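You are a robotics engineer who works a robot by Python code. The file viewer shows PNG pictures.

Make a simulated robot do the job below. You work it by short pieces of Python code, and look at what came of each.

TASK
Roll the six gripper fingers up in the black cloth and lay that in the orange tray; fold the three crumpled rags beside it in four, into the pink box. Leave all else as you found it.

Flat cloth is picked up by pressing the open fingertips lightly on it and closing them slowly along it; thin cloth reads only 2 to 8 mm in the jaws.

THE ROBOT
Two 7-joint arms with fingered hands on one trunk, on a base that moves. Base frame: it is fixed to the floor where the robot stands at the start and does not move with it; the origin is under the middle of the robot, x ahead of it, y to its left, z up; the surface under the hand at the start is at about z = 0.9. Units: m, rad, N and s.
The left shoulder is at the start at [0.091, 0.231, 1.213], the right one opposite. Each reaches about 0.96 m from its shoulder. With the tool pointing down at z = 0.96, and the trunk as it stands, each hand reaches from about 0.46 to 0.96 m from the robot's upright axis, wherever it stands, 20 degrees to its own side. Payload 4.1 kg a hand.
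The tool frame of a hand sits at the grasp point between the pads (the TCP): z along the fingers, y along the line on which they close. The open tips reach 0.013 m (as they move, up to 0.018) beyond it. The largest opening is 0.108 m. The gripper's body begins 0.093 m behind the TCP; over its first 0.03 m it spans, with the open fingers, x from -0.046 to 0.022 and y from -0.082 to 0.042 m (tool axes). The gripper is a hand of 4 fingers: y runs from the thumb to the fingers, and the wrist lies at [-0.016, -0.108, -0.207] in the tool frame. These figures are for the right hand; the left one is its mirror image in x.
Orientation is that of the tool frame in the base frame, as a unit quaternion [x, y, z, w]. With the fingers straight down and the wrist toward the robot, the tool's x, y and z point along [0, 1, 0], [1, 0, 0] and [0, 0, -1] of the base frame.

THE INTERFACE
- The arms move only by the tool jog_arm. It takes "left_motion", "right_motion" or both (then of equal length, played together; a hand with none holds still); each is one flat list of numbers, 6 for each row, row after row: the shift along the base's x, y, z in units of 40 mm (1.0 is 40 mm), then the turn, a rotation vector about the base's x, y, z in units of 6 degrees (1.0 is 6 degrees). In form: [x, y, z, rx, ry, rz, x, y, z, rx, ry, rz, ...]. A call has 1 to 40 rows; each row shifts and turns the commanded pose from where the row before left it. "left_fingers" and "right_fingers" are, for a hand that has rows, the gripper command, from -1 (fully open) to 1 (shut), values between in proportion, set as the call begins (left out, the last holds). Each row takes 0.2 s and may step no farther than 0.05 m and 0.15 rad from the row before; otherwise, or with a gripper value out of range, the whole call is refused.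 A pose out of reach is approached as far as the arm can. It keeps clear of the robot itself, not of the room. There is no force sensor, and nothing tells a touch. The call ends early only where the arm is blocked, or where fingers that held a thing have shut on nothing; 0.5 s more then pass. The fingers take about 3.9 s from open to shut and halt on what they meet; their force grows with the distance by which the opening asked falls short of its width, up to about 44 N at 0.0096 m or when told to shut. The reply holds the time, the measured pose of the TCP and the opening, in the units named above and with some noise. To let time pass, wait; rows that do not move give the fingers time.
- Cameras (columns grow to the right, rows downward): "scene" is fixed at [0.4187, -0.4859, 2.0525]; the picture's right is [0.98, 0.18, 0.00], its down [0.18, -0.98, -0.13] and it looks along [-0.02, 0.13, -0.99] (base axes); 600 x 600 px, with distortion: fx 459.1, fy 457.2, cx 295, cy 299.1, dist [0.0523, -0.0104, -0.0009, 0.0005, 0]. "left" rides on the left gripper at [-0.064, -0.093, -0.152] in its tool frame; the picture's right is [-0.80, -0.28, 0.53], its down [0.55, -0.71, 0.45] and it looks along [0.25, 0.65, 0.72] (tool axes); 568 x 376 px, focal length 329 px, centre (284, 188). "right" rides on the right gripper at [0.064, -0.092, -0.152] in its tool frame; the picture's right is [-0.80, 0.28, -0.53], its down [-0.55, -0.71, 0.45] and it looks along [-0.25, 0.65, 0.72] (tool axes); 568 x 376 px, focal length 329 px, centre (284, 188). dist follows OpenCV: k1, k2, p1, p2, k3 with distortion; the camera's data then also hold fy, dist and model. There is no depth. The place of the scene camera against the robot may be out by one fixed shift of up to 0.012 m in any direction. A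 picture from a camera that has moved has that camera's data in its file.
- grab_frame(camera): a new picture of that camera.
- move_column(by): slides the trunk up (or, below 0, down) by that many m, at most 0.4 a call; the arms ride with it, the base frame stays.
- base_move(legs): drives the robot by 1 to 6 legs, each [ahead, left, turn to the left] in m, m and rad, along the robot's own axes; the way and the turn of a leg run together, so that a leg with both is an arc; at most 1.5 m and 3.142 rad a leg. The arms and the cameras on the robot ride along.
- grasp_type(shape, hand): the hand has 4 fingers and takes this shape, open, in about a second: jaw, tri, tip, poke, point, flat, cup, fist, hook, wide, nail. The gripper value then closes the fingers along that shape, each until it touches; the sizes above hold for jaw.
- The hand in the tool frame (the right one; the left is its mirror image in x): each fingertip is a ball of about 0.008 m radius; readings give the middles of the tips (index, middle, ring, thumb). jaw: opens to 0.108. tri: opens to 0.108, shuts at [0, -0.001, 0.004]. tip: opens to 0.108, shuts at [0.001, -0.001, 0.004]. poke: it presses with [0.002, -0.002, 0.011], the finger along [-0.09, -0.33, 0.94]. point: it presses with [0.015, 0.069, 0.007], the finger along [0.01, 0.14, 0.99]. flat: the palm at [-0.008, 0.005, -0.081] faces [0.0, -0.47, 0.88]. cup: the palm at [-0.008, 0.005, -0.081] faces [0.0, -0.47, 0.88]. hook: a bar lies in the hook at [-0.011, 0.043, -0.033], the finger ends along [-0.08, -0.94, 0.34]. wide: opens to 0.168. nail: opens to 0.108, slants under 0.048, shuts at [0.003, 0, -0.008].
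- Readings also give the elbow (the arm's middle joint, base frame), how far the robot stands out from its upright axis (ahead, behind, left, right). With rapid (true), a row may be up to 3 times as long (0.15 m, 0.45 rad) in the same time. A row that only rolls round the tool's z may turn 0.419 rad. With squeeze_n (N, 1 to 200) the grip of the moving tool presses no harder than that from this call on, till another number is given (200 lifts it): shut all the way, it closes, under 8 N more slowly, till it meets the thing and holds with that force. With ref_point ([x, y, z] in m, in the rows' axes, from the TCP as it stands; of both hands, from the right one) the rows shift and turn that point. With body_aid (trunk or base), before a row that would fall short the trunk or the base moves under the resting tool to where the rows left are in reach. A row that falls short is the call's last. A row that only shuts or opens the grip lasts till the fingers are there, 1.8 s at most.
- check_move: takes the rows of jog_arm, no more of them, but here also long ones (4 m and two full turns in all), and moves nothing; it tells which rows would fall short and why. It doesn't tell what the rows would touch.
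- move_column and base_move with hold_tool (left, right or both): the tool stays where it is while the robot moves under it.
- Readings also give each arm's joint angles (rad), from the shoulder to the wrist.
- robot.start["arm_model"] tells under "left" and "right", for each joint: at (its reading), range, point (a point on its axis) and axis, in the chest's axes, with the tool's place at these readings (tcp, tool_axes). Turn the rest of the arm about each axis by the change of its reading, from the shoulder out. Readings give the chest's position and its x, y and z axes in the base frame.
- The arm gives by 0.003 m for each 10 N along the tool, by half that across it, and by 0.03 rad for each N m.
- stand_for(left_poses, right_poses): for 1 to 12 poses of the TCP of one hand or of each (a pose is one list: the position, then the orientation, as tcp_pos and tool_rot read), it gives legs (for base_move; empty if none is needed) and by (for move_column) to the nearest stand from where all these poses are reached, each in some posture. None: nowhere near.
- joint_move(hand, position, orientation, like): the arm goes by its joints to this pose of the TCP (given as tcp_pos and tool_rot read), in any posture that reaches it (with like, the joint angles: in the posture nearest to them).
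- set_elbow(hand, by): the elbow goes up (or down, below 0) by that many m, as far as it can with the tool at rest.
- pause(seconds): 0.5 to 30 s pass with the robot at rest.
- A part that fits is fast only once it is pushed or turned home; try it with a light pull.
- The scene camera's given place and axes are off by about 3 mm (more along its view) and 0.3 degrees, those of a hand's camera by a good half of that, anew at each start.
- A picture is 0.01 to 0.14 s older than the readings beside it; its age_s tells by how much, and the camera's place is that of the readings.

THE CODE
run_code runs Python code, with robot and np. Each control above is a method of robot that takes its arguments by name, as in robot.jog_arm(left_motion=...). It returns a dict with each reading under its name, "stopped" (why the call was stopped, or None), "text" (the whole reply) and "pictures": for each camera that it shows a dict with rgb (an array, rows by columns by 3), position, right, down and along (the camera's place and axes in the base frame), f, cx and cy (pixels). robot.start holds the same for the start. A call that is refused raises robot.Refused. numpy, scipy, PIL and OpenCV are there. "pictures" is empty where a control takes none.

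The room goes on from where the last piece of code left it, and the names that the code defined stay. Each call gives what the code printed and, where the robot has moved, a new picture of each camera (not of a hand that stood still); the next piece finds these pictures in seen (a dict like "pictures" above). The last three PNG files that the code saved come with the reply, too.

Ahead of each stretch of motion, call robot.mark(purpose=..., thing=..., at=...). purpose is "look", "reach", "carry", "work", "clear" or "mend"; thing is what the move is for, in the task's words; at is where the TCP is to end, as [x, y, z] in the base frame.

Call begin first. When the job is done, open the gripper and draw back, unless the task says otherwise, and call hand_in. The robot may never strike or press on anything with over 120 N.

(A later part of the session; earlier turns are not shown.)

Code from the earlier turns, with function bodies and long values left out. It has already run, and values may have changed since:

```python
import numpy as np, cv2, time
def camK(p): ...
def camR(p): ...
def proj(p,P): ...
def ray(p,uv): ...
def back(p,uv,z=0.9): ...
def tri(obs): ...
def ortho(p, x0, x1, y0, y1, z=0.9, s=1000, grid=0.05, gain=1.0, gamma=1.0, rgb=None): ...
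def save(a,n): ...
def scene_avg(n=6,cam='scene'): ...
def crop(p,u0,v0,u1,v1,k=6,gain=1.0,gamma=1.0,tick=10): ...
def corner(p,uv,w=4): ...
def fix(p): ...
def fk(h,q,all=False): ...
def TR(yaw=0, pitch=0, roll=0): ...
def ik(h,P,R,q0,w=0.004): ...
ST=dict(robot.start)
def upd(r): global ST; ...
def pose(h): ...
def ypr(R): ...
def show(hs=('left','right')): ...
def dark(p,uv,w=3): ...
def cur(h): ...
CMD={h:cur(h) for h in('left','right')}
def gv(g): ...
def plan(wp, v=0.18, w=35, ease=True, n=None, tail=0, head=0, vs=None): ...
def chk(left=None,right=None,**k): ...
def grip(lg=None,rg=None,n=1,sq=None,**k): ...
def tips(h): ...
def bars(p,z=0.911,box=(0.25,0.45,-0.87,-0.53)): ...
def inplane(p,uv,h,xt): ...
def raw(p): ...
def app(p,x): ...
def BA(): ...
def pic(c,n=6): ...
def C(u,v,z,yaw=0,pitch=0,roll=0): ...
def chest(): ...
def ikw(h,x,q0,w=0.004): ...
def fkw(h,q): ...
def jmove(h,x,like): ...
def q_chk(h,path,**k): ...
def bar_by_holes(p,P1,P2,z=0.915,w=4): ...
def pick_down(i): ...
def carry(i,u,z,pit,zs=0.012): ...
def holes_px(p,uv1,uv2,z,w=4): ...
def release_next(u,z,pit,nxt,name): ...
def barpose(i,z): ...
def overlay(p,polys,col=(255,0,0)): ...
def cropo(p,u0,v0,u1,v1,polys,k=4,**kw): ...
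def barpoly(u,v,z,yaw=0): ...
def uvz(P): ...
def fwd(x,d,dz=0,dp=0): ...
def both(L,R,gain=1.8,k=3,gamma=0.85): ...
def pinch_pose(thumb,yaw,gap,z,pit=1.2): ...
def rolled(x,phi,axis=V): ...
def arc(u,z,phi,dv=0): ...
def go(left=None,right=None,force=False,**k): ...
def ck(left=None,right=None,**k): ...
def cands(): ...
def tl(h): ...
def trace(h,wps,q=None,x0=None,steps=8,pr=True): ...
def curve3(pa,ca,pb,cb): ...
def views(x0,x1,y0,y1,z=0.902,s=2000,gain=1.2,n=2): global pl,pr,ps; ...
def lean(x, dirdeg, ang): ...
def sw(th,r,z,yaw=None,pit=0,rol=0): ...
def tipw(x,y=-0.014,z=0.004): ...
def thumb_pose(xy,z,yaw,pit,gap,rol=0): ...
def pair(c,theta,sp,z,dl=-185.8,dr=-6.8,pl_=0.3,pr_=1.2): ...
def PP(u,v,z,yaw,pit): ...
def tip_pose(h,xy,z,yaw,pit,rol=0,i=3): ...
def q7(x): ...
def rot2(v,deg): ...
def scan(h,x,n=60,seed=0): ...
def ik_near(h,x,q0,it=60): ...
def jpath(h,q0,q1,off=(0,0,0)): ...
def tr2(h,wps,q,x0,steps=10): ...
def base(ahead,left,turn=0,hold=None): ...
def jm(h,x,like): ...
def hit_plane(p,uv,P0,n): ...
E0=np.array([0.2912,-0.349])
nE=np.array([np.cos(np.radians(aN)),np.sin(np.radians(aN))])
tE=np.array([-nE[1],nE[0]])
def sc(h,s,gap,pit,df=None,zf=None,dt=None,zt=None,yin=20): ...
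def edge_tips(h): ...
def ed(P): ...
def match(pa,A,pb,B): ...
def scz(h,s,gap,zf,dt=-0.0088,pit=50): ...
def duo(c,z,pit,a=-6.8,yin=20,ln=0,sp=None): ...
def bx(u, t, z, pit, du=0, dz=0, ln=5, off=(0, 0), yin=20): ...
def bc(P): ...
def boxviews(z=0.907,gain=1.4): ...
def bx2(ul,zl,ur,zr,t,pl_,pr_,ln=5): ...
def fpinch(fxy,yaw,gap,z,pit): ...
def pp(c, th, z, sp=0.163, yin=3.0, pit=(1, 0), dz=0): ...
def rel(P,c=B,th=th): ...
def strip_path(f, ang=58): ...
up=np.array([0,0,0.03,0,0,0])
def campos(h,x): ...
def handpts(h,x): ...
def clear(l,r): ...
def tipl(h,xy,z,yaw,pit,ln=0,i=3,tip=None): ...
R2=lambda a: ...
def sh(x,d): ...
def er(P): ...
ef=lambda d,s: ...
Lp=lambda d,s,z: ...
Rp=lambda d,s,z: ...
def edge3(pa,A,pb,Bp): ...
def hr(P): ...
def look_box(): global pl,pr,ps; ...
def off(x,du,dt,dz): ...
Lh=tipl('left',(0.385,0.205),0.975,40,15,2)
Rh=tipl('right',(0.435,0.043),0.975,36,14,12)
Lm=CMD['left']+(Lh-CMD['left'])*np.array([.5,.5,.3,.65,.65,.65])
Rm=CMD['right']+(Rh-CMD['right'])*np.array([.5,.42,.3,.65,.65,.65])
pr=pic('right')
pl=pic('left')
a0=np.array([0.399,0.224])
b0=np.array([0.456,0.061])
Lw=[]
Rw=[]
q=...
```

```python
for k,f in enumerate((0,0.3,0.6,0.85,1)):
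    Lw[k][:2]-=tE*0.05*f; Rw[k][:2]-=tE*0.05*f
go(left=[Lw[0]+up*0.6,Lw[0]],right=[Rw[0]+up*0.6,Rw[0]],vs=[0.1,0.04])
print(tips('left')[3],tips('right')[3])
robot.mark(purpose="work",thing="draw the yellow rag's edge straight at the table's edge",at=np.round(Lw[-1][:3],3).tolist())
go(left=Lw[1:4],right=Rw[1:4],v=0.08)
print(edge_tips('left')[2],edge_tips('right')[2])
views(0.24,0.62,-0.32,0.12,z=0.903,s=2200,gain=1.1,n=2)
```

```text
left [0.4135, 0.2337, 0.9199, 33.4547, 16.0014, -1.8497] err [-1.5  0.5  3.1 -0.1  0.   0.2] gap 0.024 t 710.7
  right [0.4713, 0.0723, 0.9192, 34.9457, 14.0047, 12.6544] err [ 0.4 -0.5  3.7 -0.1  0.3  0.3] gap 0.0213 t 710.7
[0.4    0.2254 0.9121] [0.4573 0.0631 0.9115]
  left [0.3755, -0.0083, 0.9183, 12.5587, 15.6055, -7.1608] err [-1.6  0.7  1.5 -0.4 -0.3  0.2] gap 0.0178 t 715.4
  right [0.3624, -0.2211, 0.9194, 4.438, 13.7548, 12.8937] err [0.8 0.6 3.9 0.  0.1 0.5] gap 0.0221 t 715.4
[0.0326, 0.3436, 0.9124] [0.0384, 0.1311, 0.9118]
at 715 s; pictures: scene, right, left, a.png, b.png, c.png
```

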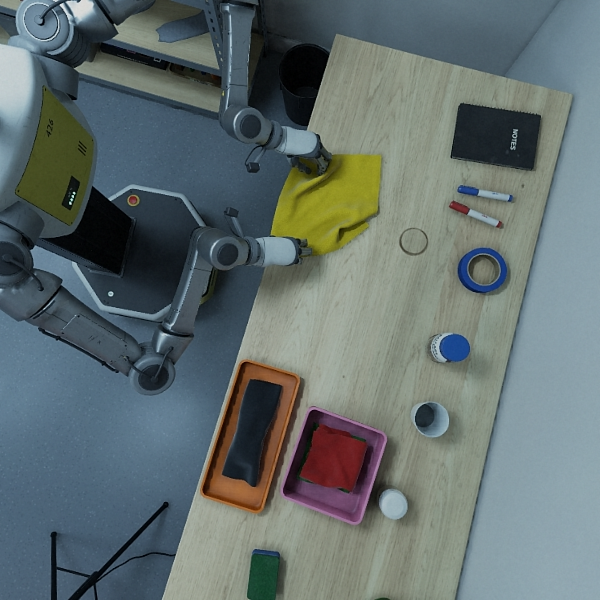

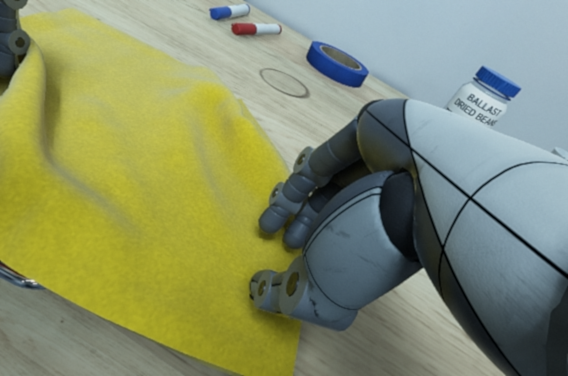

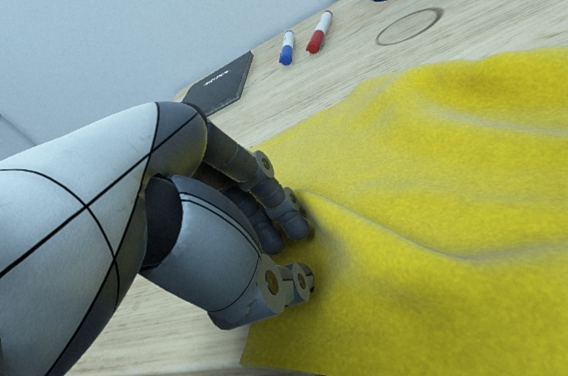

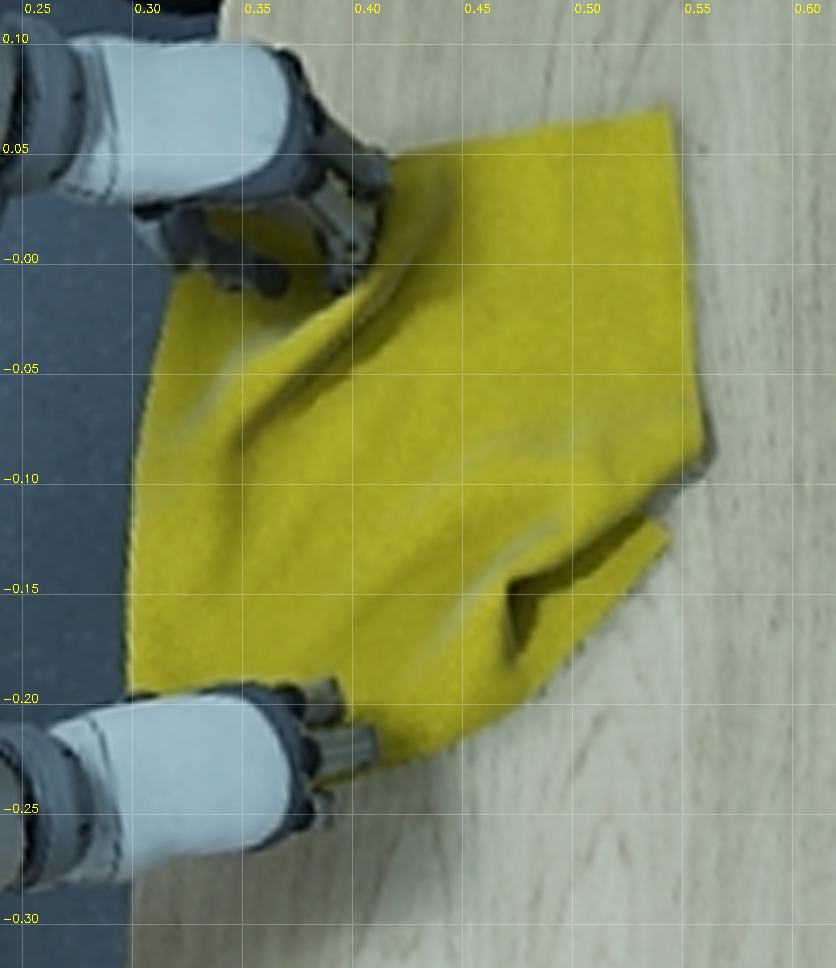

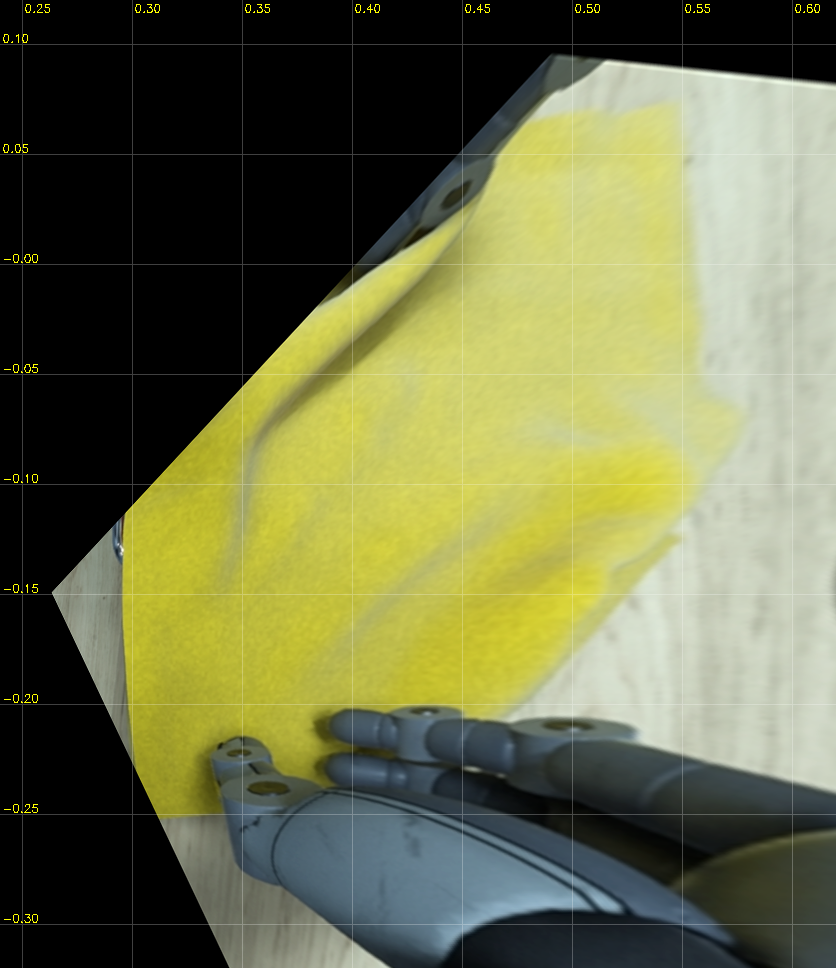

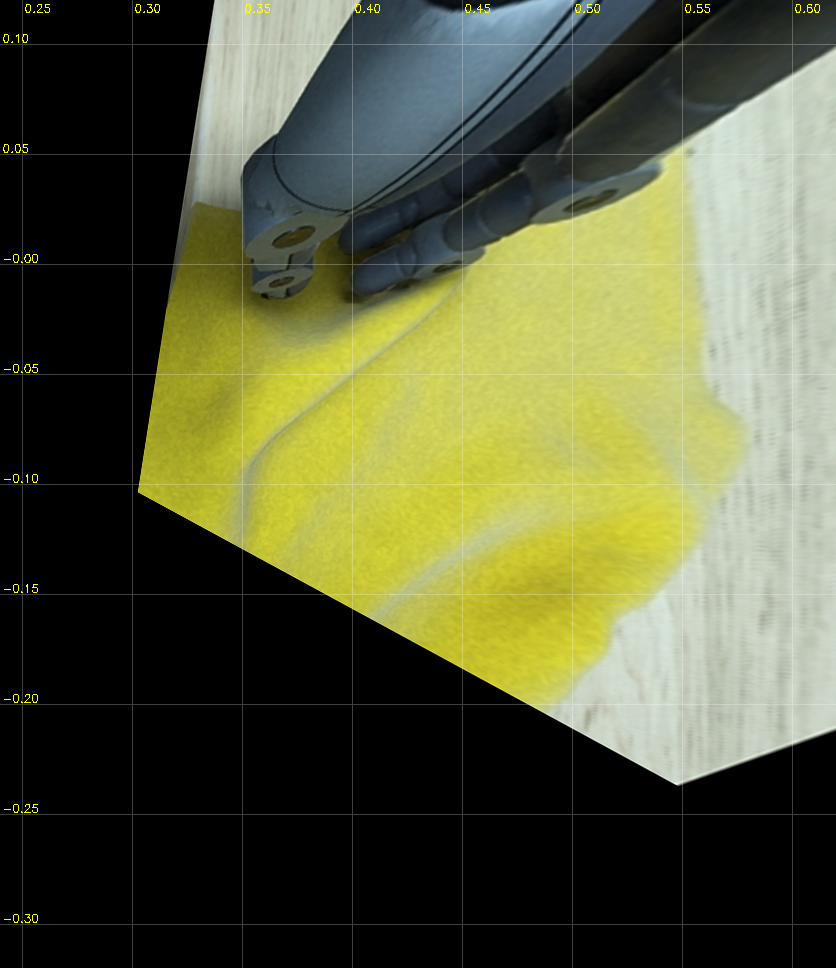

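```python
Ln=tipl('left',ef(0.0215,0.325),0.908,20,16,8); Rn=tipl('right',ef(0.0215,0.105),0.9075,-4,14,12)
print(clear(Ln,Rn),ck(left=[Ln],right=[Rn]))
q=np.array(ST['left']['joints'] if 'joints' in ST['left'] else [0]*7) if isinstance(ST.get('left'),dict) else None
show()
print(ST.keys())
```

```text
(np.float64(0.098), 10, 10) (2, 'every row is in reach')
left [0.3755, -0.0083, 0.9183] [12.6 15.6 -7.2] gap 0.0178 q [1.461, 1.063, -1.943, 2.215, 0.243, -1.255, 2.244] elb [0.127, 0.2909, 1.237]
right [0.3624, -0.2211, 0.9194] [ 4.4 13.8 12.9] gap 0.0221 q [0.719, 0.574, -0.934, 2.115, 0.197, -1.398, 1.292] elb [0.082, -0.581, 0.959]
t 715.4 stopped None base [-0.2637, -0.1871, -0.007] chest [-0.2573, -0.1848, 1.1882]
dict_keys(['stopped', 'text', 't', 'left_tcp_pos', 'left_tool_rot', 'left_finger_gap', 'left_shape', 'left_fingertips', 'left_joint angles', 'left_elbow', 'right_tcp_pos', 'right_tool_rot', 'right_finger_gap', 'right_shape', 'right_fingertips', 'right_joint angles', 'right_elbow', 'trunk travel left (down, up)', 'robot x, y, heading', 'stands out', 'chest position', 'chest axes', 'pictures', 'arm_model', "right joints allow a turn about the tool's z of", "left joints allow a turn about the tool's z of", 'stopped in row 4 (left hand)', 'right hand out of reach, approached as far as the arm can'])
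at 715 s; pictures: scene
```

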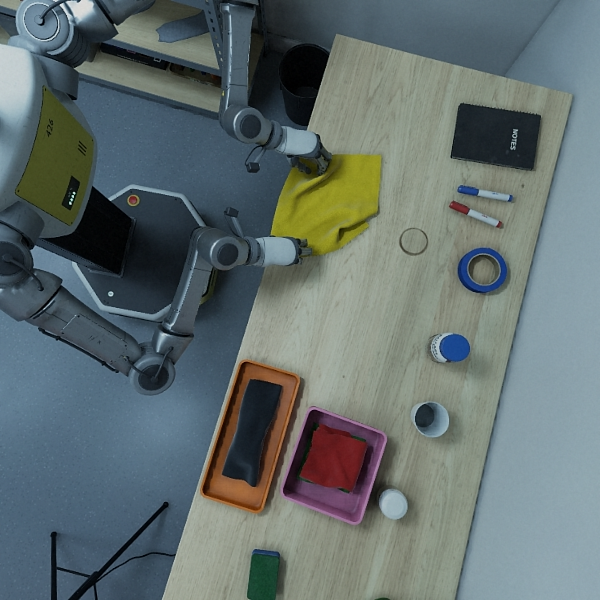

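```python
go(left=[Ln],right=[Rn],v=0.04,w=12)
print(edge_tips('left')[2],edge_tips('right')[2])
for yin in (0,10):
    Ls=[Ln+up,sc('left',0.325,0.055,45,df=-0.005,zf=0.975,yin=yin),scz('left',0.325,0.055,0.917) if yin==20 else sc('left',0.325,0.055,50,dt=-0.013,zf=0.917,yin=yin)]
    Rs=[Rn+up,sc('right',0.105,0.055,45,df=-0.005,zf=0.975,yin=yin),sc('right',0.105,0.055,50,dt=-0.013,zf=0.917,yin=yin)]
    print(yin,ck(left=Ls,right=Rs),clear(Ls[2],Rs[2]))
    for h,S in (('left',Ls),('right',Rs)):
        q=np.array(ST[h+'_joint angles'])
        for x in S: q,e,pts=ik_near(h,x,q)
        print(h,np.round(q,2),np.round(pts[3],2),round(e,4))
views(0.24,0.62,-0.34,0.10,z=0.903,s=2200,gain=1.1,n=2)
```

```text
left [0.3604, -0.0224, 0.9164, 22.0814, 15.7655, -8.179] err [-1.2  1.2  2.5 -0.2 -0.1  0.1] gap 0.0181 t 717.1
  right [0.3439, -0.2482, 0.9194, -7.1041, 14.1121, 12.8471] err [ 1.2  0.3  4.3 -0.1  0.4  0.5] gap 0.0227 t 717.1
[0.0221, 0.3265, 0.9111] [0.0227, 0.1055, 0.9117]
0 (11, 'every row is in reach') (np.float64(0.092), 10, 10)
left [ 1.27  0.92 -2.2   2.08 -0.66 -1.6   2.38] [0.14 0.28 1.15] 0.0
right [ 0.65  0.53 -1.41  1.98 -0.81 -1.67  1.64] [ 0.05 -0.57  0.92] 0.0
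10 (12, 'every row is in reach') (np.float64(0.148), 10, 10)
left [ 1.23  1.02 -2.14  2.03 -0.84 -1.35  2.41] [0.11 0.31 1.16] 0.0
right [ 0.58  0.61 -1.34  2.02 -0.85 -1.41  1.63] [ 0.03 -0.6   0.92] 0.0
at 717 s; pictures: scene, right, left, a.png, b.png, c.png
```

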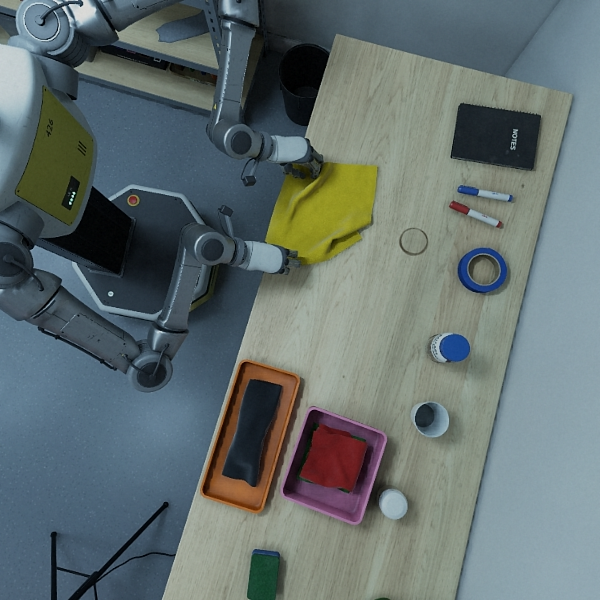

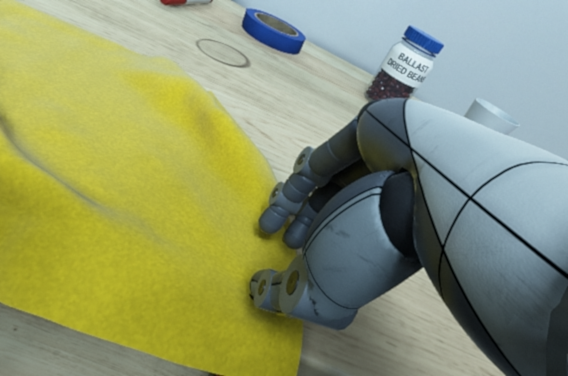

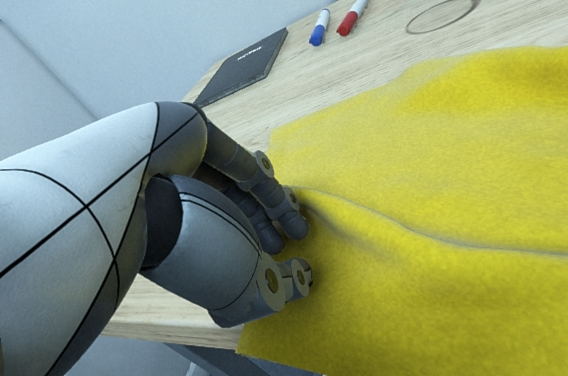

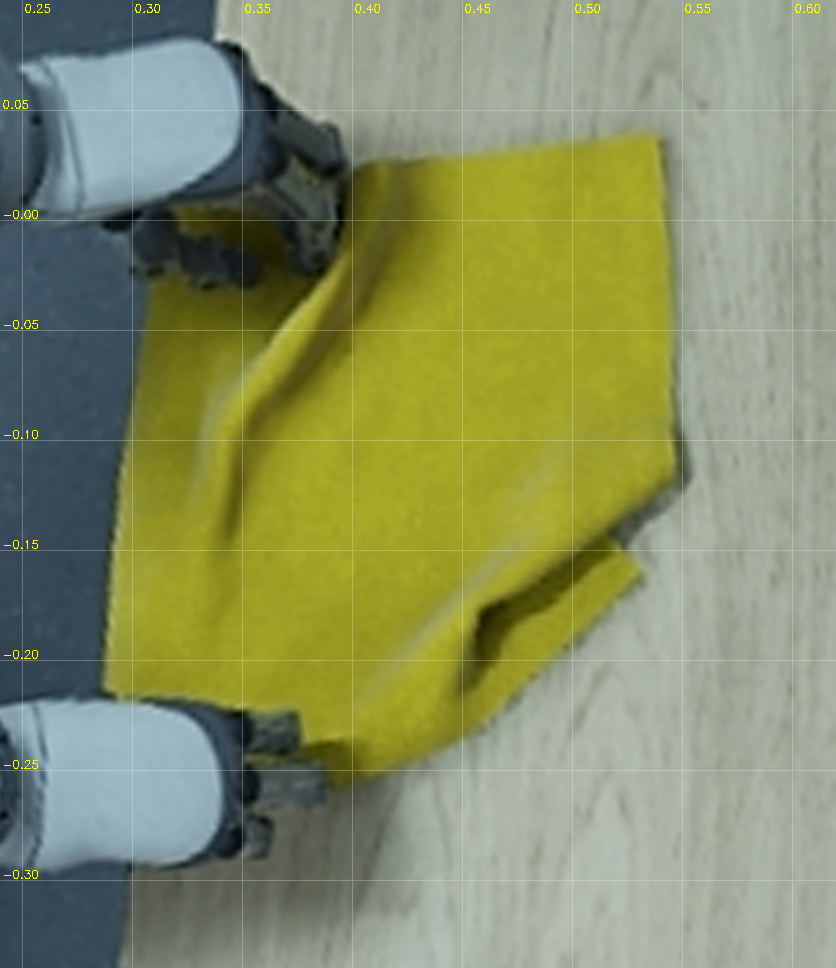

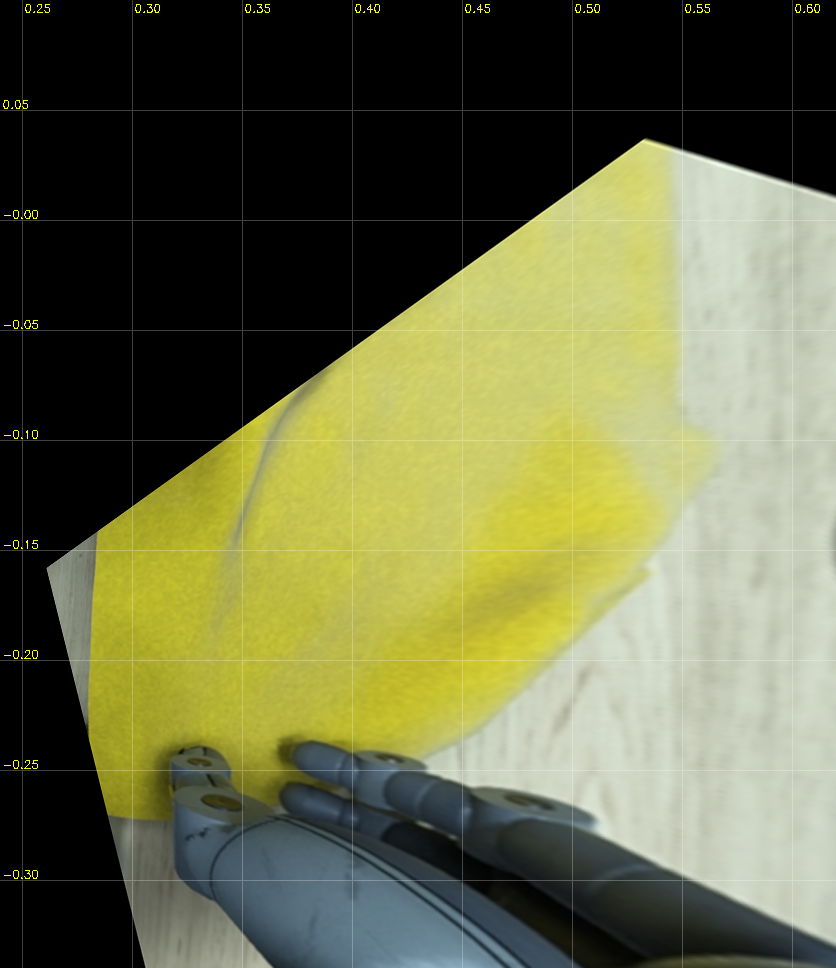

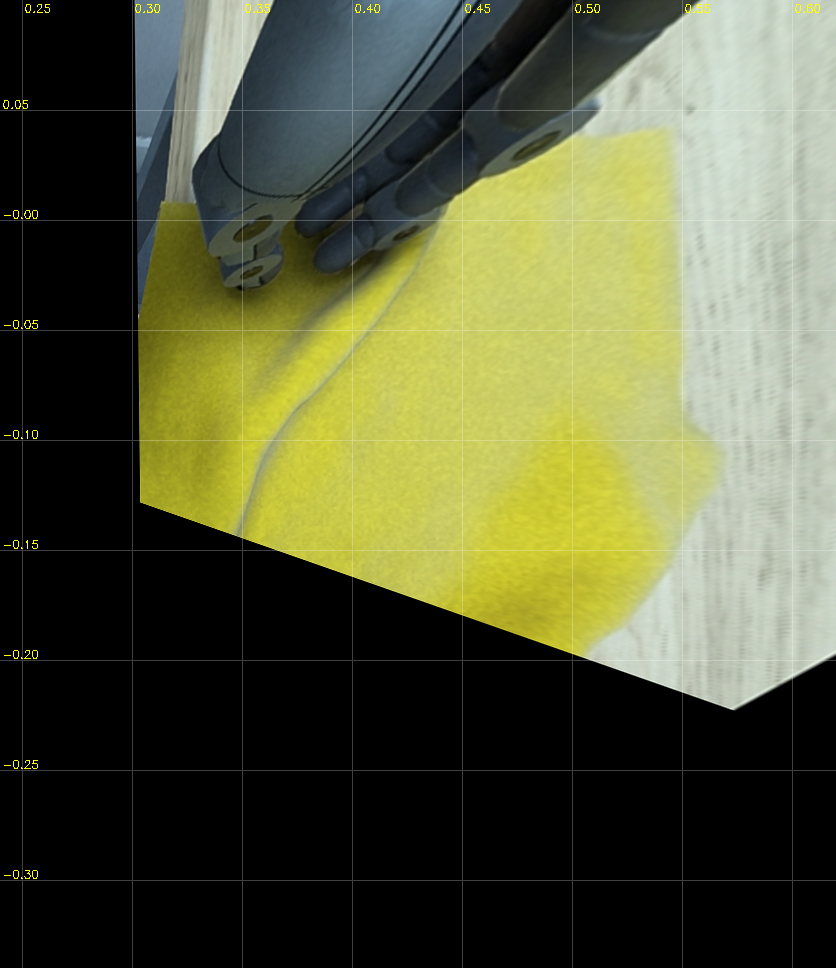

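```python
YI=5
sL,sR=0.334,0.099
robot.mark(purpose="reach",thing="yellow rag's two near corners",at=np.round(sc('left',sL,0.055,50,dt=-0.013,zf=0.917,yin=YI)[:3],3).tolist())
Lq=[CMD['left']+[0,0,0.022,0,0,0],sc('left',sL,0.055,46,df=-0.008,zf=0.972,yin=YI)]
Rq=[CMD['right']+[0,0,0.022,0,0,0],sc('right',sR,0.055,46,df=-0.008,zf=0.972,yin=YI)]
go(left=Lq[:1],right=Rq[:1],v=0.06)
go(left=Lq[1:],right=Rq[1:],lg=0.055,rg=0.055,v=0.07,w=28)
show()
print(edge_tips('left'),edge_tips('right'))
pr=pic('right');pl=pic('left');ps=pic('scene')
save(crop(pr,0,0,568,376,2,gain=1.3,tick=20),'a.png')
save(crop(pl,0,0,568,376,2,gain=1.3,tick=20),'b.png')
save(ortho(ps,0.24,0.62,-0.34,0.10,z=0.903,s=2200,gain=1.2),'c.png')
```

```text
left [0.3619, -0.0232, 0.9364, 22.0792, 15.86, -8.1142] err [ 0.3  0.4  0.5 -0.2  0.   0.2] gap 0.0211 t 718.7
  right [0.3445, -0.249, 0.9376, -6.958, 13.9768, 12.4867] err [ 1.8 -0.5  0.5  0.   0.3  0.1] gap 0.0235 t 718.7
  left [0.2954, -0.0137, 0.9497, -11.9537, 45.8641, 0.1202] err [ 0.1  1.4  0.5 -0.2 -0.1  0.1] gap 0.0502 t 721.2
  right [0.2699, -0.2445, 0.9501, -2.0176, 46.2302, 0.5968] err [ 1.9  0.1  0.9 -0.2  0.2  0.6] gap 0.0516 t 721.2
left [0.2954, -0.0137, 0.9497] [-12.   45.9   0.1] gap 0.0502 q [1.285, 1.147, -2.138, 2.328, -0.712, -1.445, 2.244] elb [0.09, 0.332, 1.192]
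right [0.2699, -0.2445, 0.9501] [-2.  46.2  0.6] gap 0.0516 q [0.632, 0.548, -1.347, 2.251, -0.75, -1.723, 1.431] elb [0.049, -0.576, 0.922]
t 721.2 stopped None base [-0.2637, -0.1871, -0.007] chest [-0.257, -0.1849, 1.1867]
[[-0.0089, 0.3215, 0.9715], [-0.0072, 0.3398, 0.9721], [-0.0577, 0.3389, 0.9228]] [[-0.0073, 0.1128, 0.9733], [-0.0053, 0.0944, 0.9729], [-0.0556, 0.0972, 0.9227]]
at 721 s; pictures: scene, right, left, a.png, b.png, c.png
```

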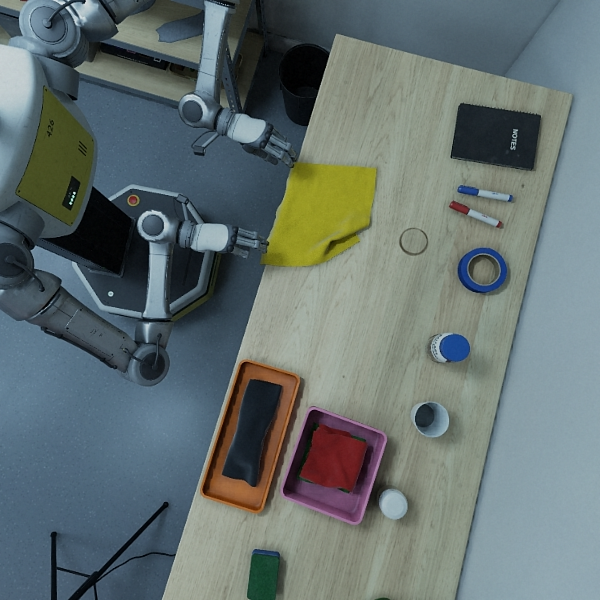

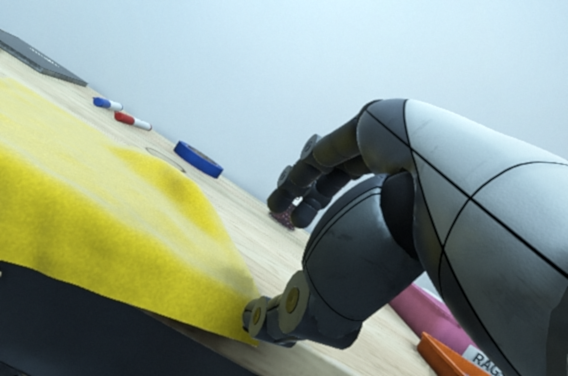

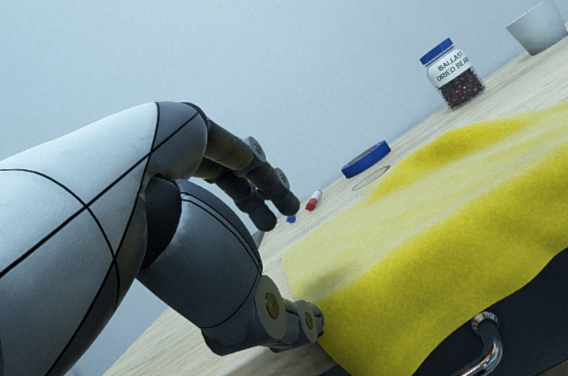

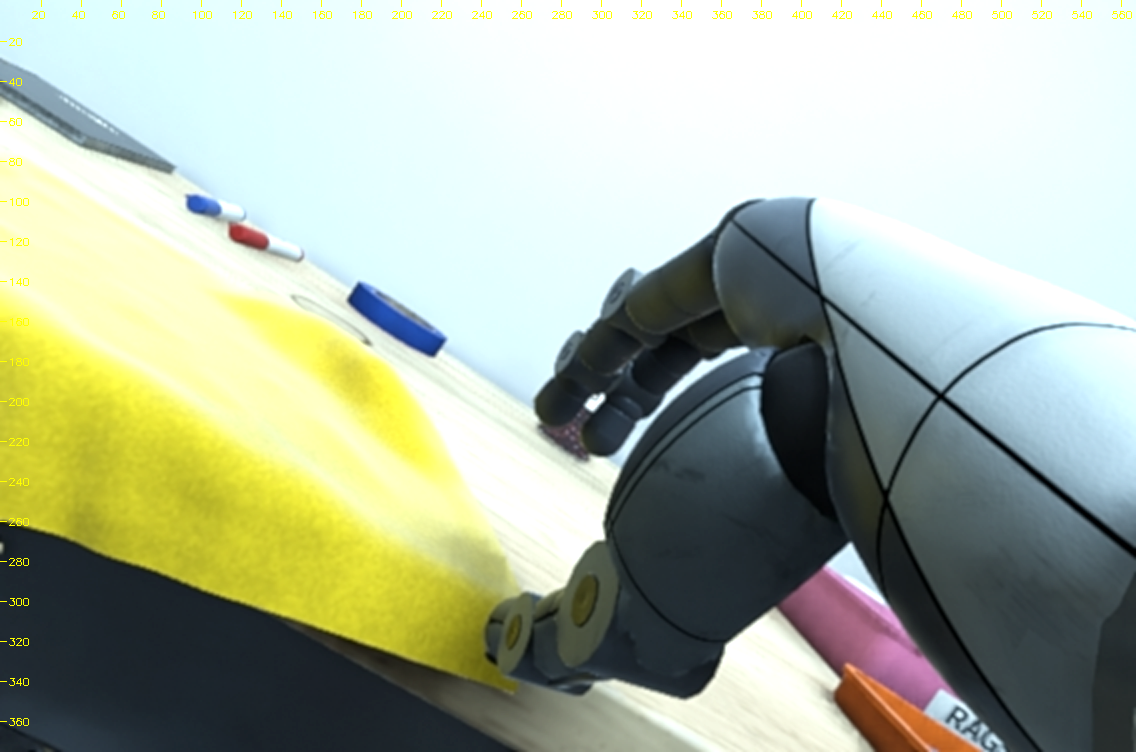

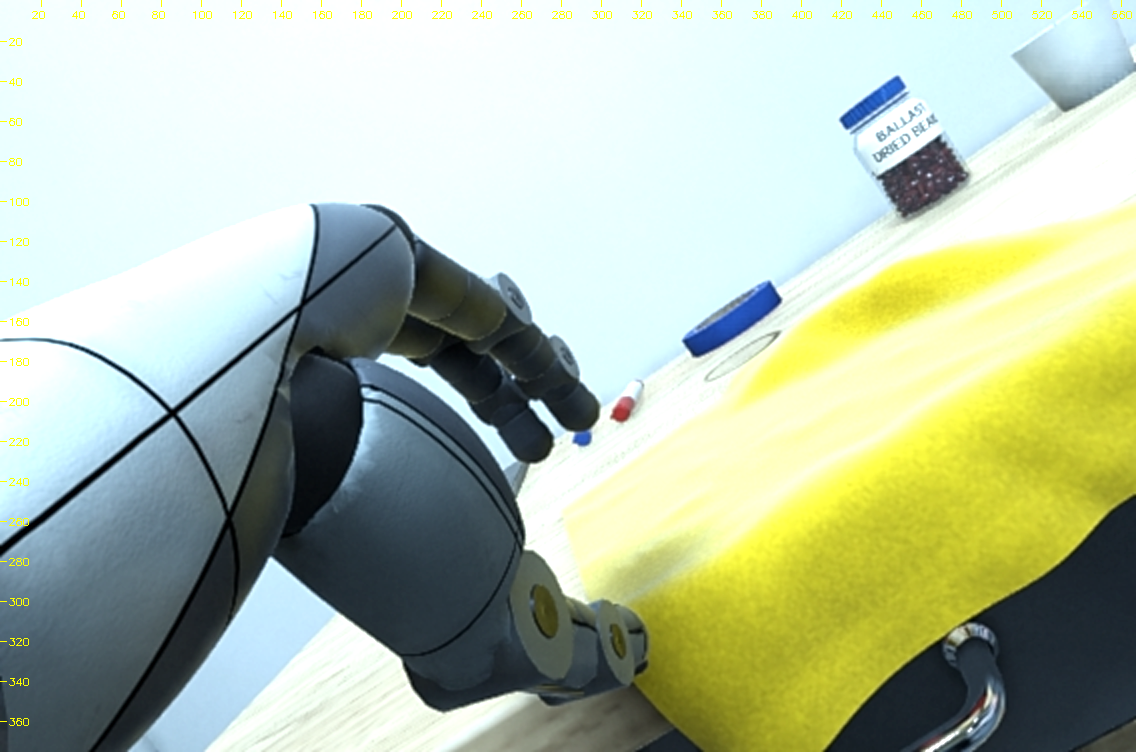

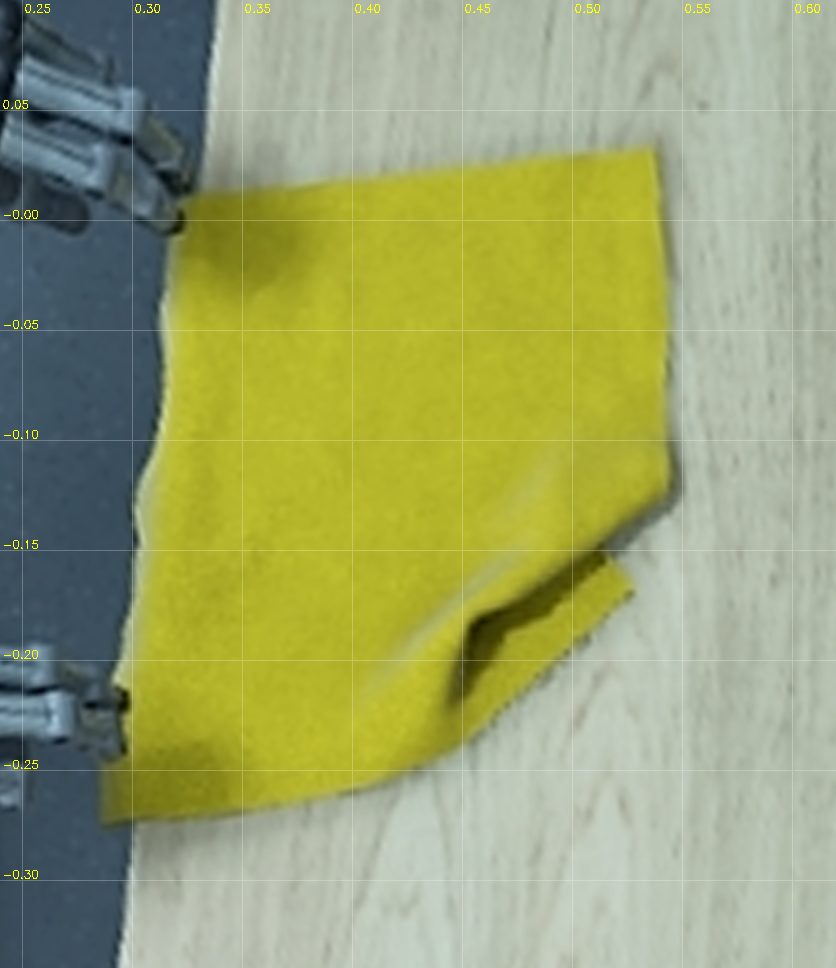

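```python
print('face bottom',[er(back(pr,uv,0.8625)).tolist() for uv in [(160,320),(200,344),(250,373)]],[er(back(pl,uv,0.8625)).tolist() for uv in [(318,374),(334,365)]])
print('top edge',[er(back(pr,uv,0.899)).tolist() for uv in [(305,346),(345,372)]],[er(back(pl,uv,0.899)).tolist() for uv in [(262,353),(228,374)]])
for p,uvs in ((pr,[(257,345),(220,334),(150,309),(80,285),(10,262)]),(pl,[(345,374),(413,374),(470,316),(520,285),(566,246)])):
    for uv in uvs:
        print(uv,[er(hit_plane(p,uv,np.r_[E0+d*nE,0.9],np.r_[nE,0]))[1:].tolist() for d in (-0.008,-0.014)])
print('handle',er(hit_plane(pl,(485,320),np.r_[E0+0.02*nE,0.9],np.r_[nE,0])))
save(crop(pr,140,260,400,376,4,gain=1.6,tick=10),'a.png')
save(crop(pl,200,280,440,376,4,gain=1.6,tick=10),'b.png')
```

```text
face bottom [[-0.0007, 0.1326, 0.8625], [-0.0023, 0.1014, 0.8625], [-0.0032, 0.061, 0.8625]] [[-0.0049, 0.3743, 0.8625], [-0.005, 0.3611, 0.8625]]
top edge [[-0.0046, 0.04, 0.899], [-0.0077, 0.0059, 0.899]] [[-0.0134, 0.3941, 0.899], [-0.0142, 0.4228, 0.899]]
(257, 345) [[0.0702, 0.8844], [0.0725, 0.8874]]
(220, 334) [[0.0955, 0.8783], [0.097, 0.8815]]
(150, 309) [[0.1424, 0.8698], [0.1426, 0.8732]]
(80, 285) [[0.1859, 0.8613], [0.1848, 0.865]]
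(10, 262) [[0.2264, 0.8528], [0.2242, 0.8567]]
(345, 374) [[0.3574, 0.8552], [0.3553, 0.8591]]
(413, 374) [[0.3196, 0.833], [0.3186, 0.8375]]
(470, 316) [[0.2687, 0.8485], [0.2692, 0.8526]]
(520, 285) [[0.2339, 0.8504], [0.2353, 0.8544]]
(566, 246) [[0.2002, 0.8575], [0.2027, 0.8613]]
handle [0.02   0.2596 0.8218]
at 721 s; pictures: a.png, b.png
```

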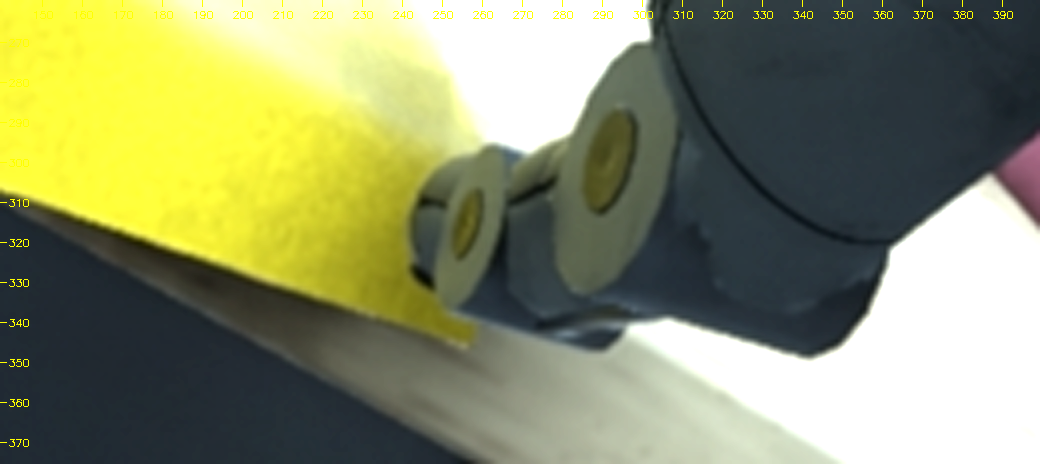

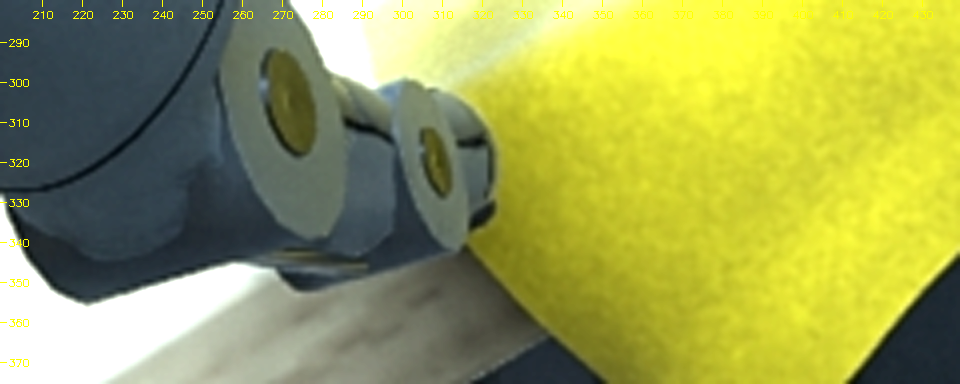

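```python
sR=0.098
R_=lambda gap,zf,dt,s=None:sc('right',sR if s is None else s,gap,50,dt=dt,zf=zf,yin=YI)
L_=lambda gap,zf,dt,s=None:sc('left',sL if s is None else s,gap,50,dt=dt,zf=zf,yin=YI)
Lt=lambda d,s,z,yaw:tipl('left',ef(d,s),z,yaw,32,0)
Lq=[Lt(0.02,0.33,0.95,-8),Lt(0.09,0.32,0.935,-3),Lt(0.10,0.32,0.9085,-3)]
Rq=[R_(0.055,0.925,-0.043),R_(0.055,0.917,-0.021),R_(0.055,0.9092,-0.021)]
print([clear(a,b) for a,b in zip(Lq,Rq)])
robot.mark(purpose="mend",thing="draw the yellow rag's hanging part back onto the table",at=np.round(Lt(0.15,0.30,0.9085,-14)[:3],3).tolist())
go(left=Lq,right=Rq,vs=[0.08,0.08,0.04])
print(edge_tips('left'),edge_tips('right'))
go(left=[Lt(0.126,0.311,0.9085,-9),Lt(0.15,0.30,0.9085,-14.5)],right=[R_(0.055,0.9092,-0.0172),R_(0.055,0.9092,-0.0135)],v=0.04)
print(edge_tips('left'),edge_tips('right'))
pr=pic('right');pl=pic('left');ps=pic('scene')
save(crop(pr,0,0,568,376,2,gain=1.2,tick=20),'a.png')
save(crop(pl,0,0,568,376,2,gain=1.2,tick=20),'b.png')
save(ortho(ps,0.24,0.62,-0.34,0.10,z=0.903,s=2200,gain=1.2),'c.png')
```

```text
[(np.float64(0.164), 10, 4), (np.float64(0.139), 10, 4), (np.float64(0.135), 10, 4)]
  left [0.4566, -0.048, 0.9323, -3.0383, 31.6899, 0.0199] err [ 0.1 -0.   3.1 -0.  -0.3  0. ] gap 0.0513 t 724.6
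  right [0.3035, -0.2504, 0.8857, -2.2582, 50.1165, 0.4297] err [ 1.2 -0.6  1.1 -0.5  0.1  0.4] gap 0.0527 t 724.6
[[0.1613, 0.3111, 0.9467], [0.1602, 0.3295, 0.9472], [0.102, 0.3202, 0.9122]] [[0.0255, 0.1105, 0.9115], [0.0273, 0.0926, 0.9102], [-0.0196, 0.0956, 0.8569]]
  left [0.4998, -0.0782, 0.9328, -14.698, 31.674, 0.0331] err [-0.4  0.6  4.1 -0.2 -0.3  0. ] gap 0.0548 t 726.8
  right [0.311, -0.2513, 0.8861, -2.1981, 50.0768, 0.4897] err [ 1.2 -0.6  1.5 -0.4  0.1  0.5] gap 0.0543 t 726.8
[[0.2056, 0.2798, 0.9472], [0.2083, 0.298, 0.9477], [0.1463, 0.3001, 0.9125]] [[0.0322, 0.1107, 0.9095], [0.035, 0.0913, 0.9101], [-0.0121, 0.0955, 0.8573]]
at 727 s; pictures: scene, right, left, a.png, b.png, c.png
```

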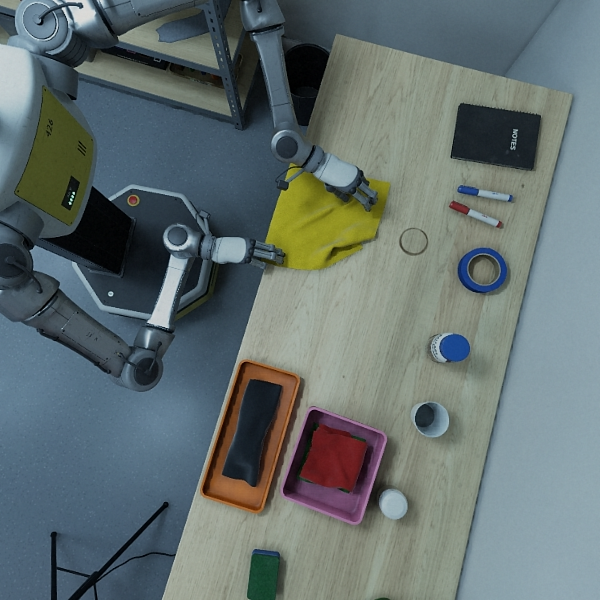

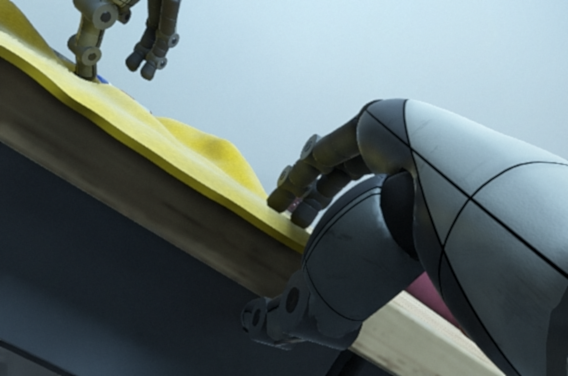

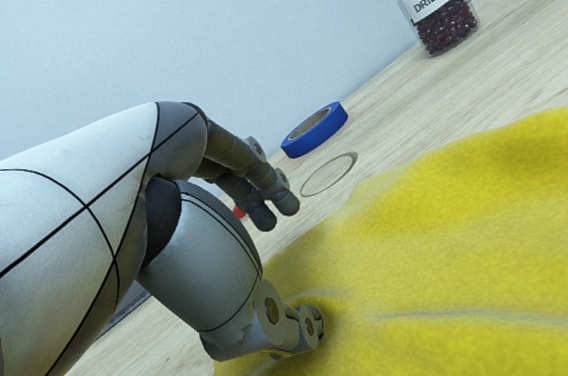

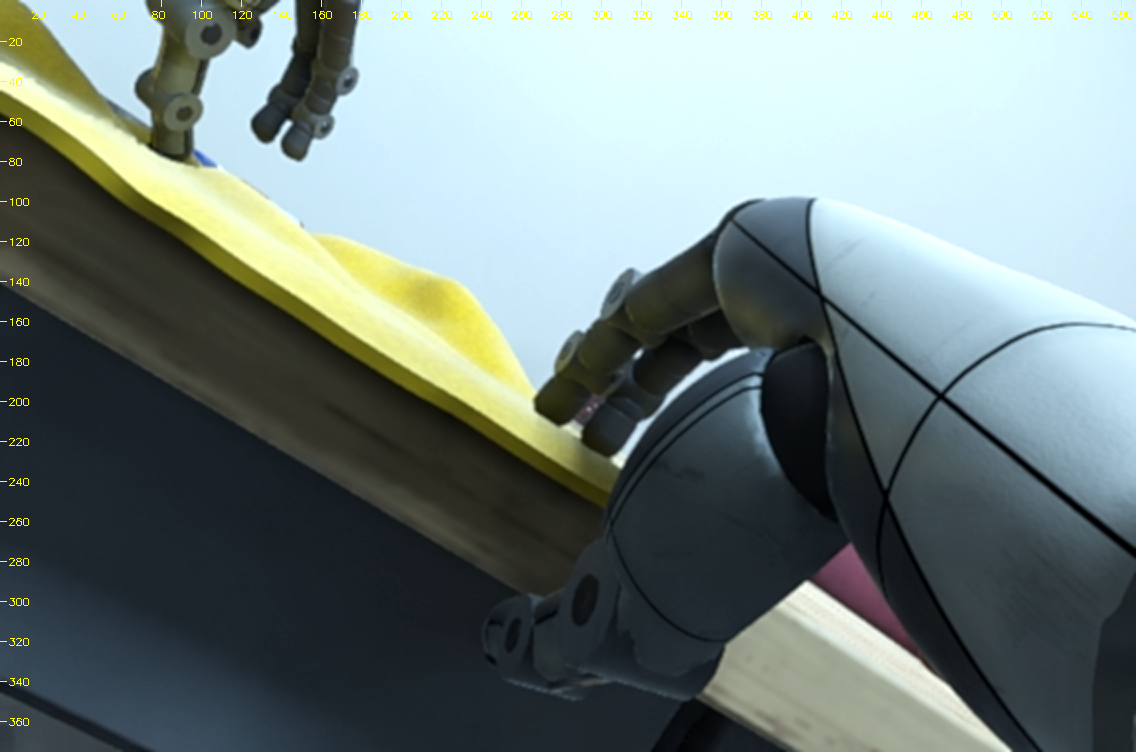

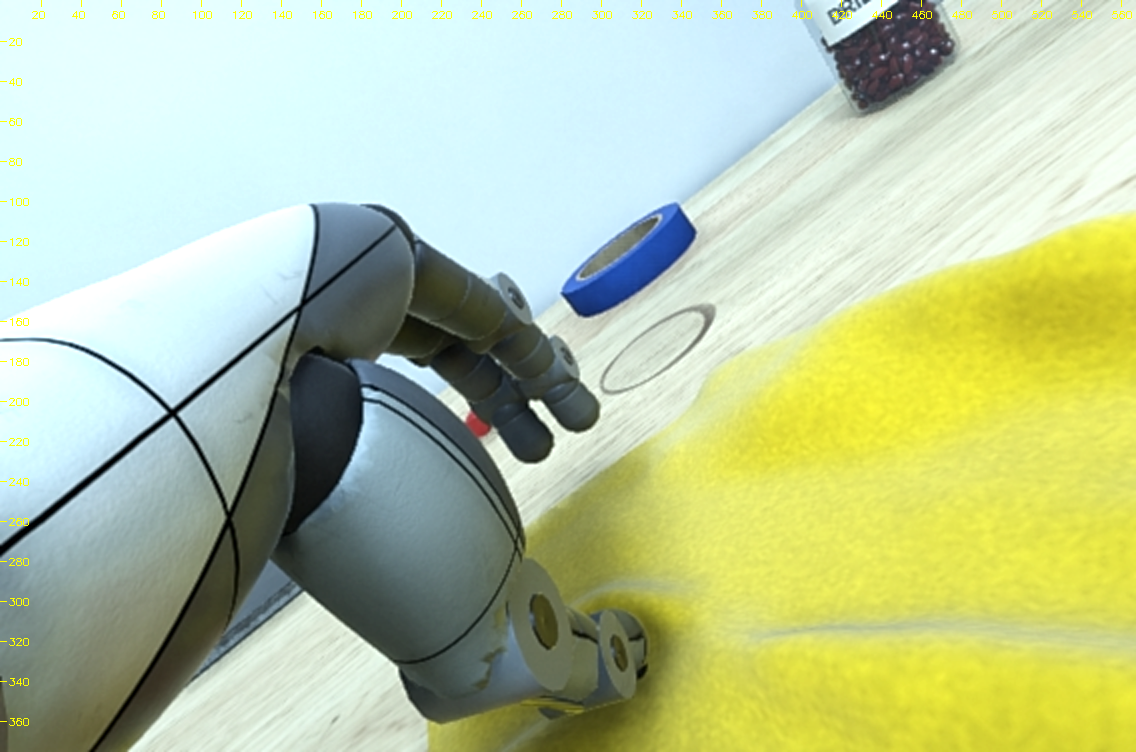

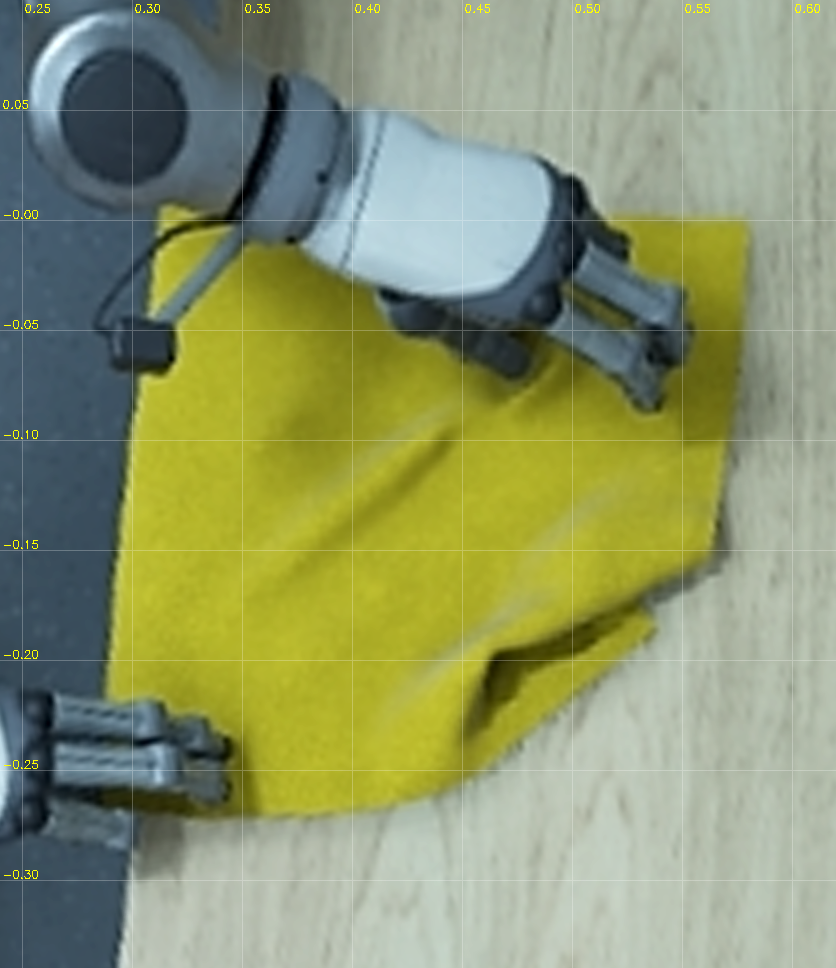

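```python
sL=0.333
robot.mark(purpose="reach",thing="yellow rag's left corner",at=np.round(L_(0.055,0.917,-0.015)[:3],3).tolist())
Lq=[Lt(0.148,0.301,0.93,-14),sc('left',sL-0.005,0.055,42,dt=-0.03,zt=0.93,yin=YI),L_(0.055,0.935,-0.05),L_(0.055,0.92,-0.038),L_(0.055,0.917,-0.019)]
go(left=Lq,vs=[0.06,0.14,0.08,0.06,0.05])
print(edge_tips('left'),edge_tips('right'))
pr=pic('right');pl=pic('left');ps=pic('scene')
save(crop(pr,0,0,568,376,2,gain=1.2,tick=20),'a.png')
save(crop(pl,0,0,568,376,2,gain=1.2,tick=20),'b.png')
save(ortho(ps,0.24,0.62,-0.34,0.10,z=0.903,s=2200,gain=1.2),'c.png')
```

```text
left [0.3322, -0.0192, 0.8934, -12.0927, 50.056, 0.18] err [ 0.5  1.1  1.  -0.3  0.1  0.2] gap 0.0545 t 730.7
[[0.0266, 0.3205, 0.9172], [0.0283, 0.3388, 0.9177], [-0.0194, 0.337, 0.8646]] [[0.0321, 0.1111, 0.9097], [0.0348, 0.0923, 0.9098], [-0.0122, 0.0959, 0.8575]]
at 731 s; pictures: scene, left, a.png, b.png, c.png
```

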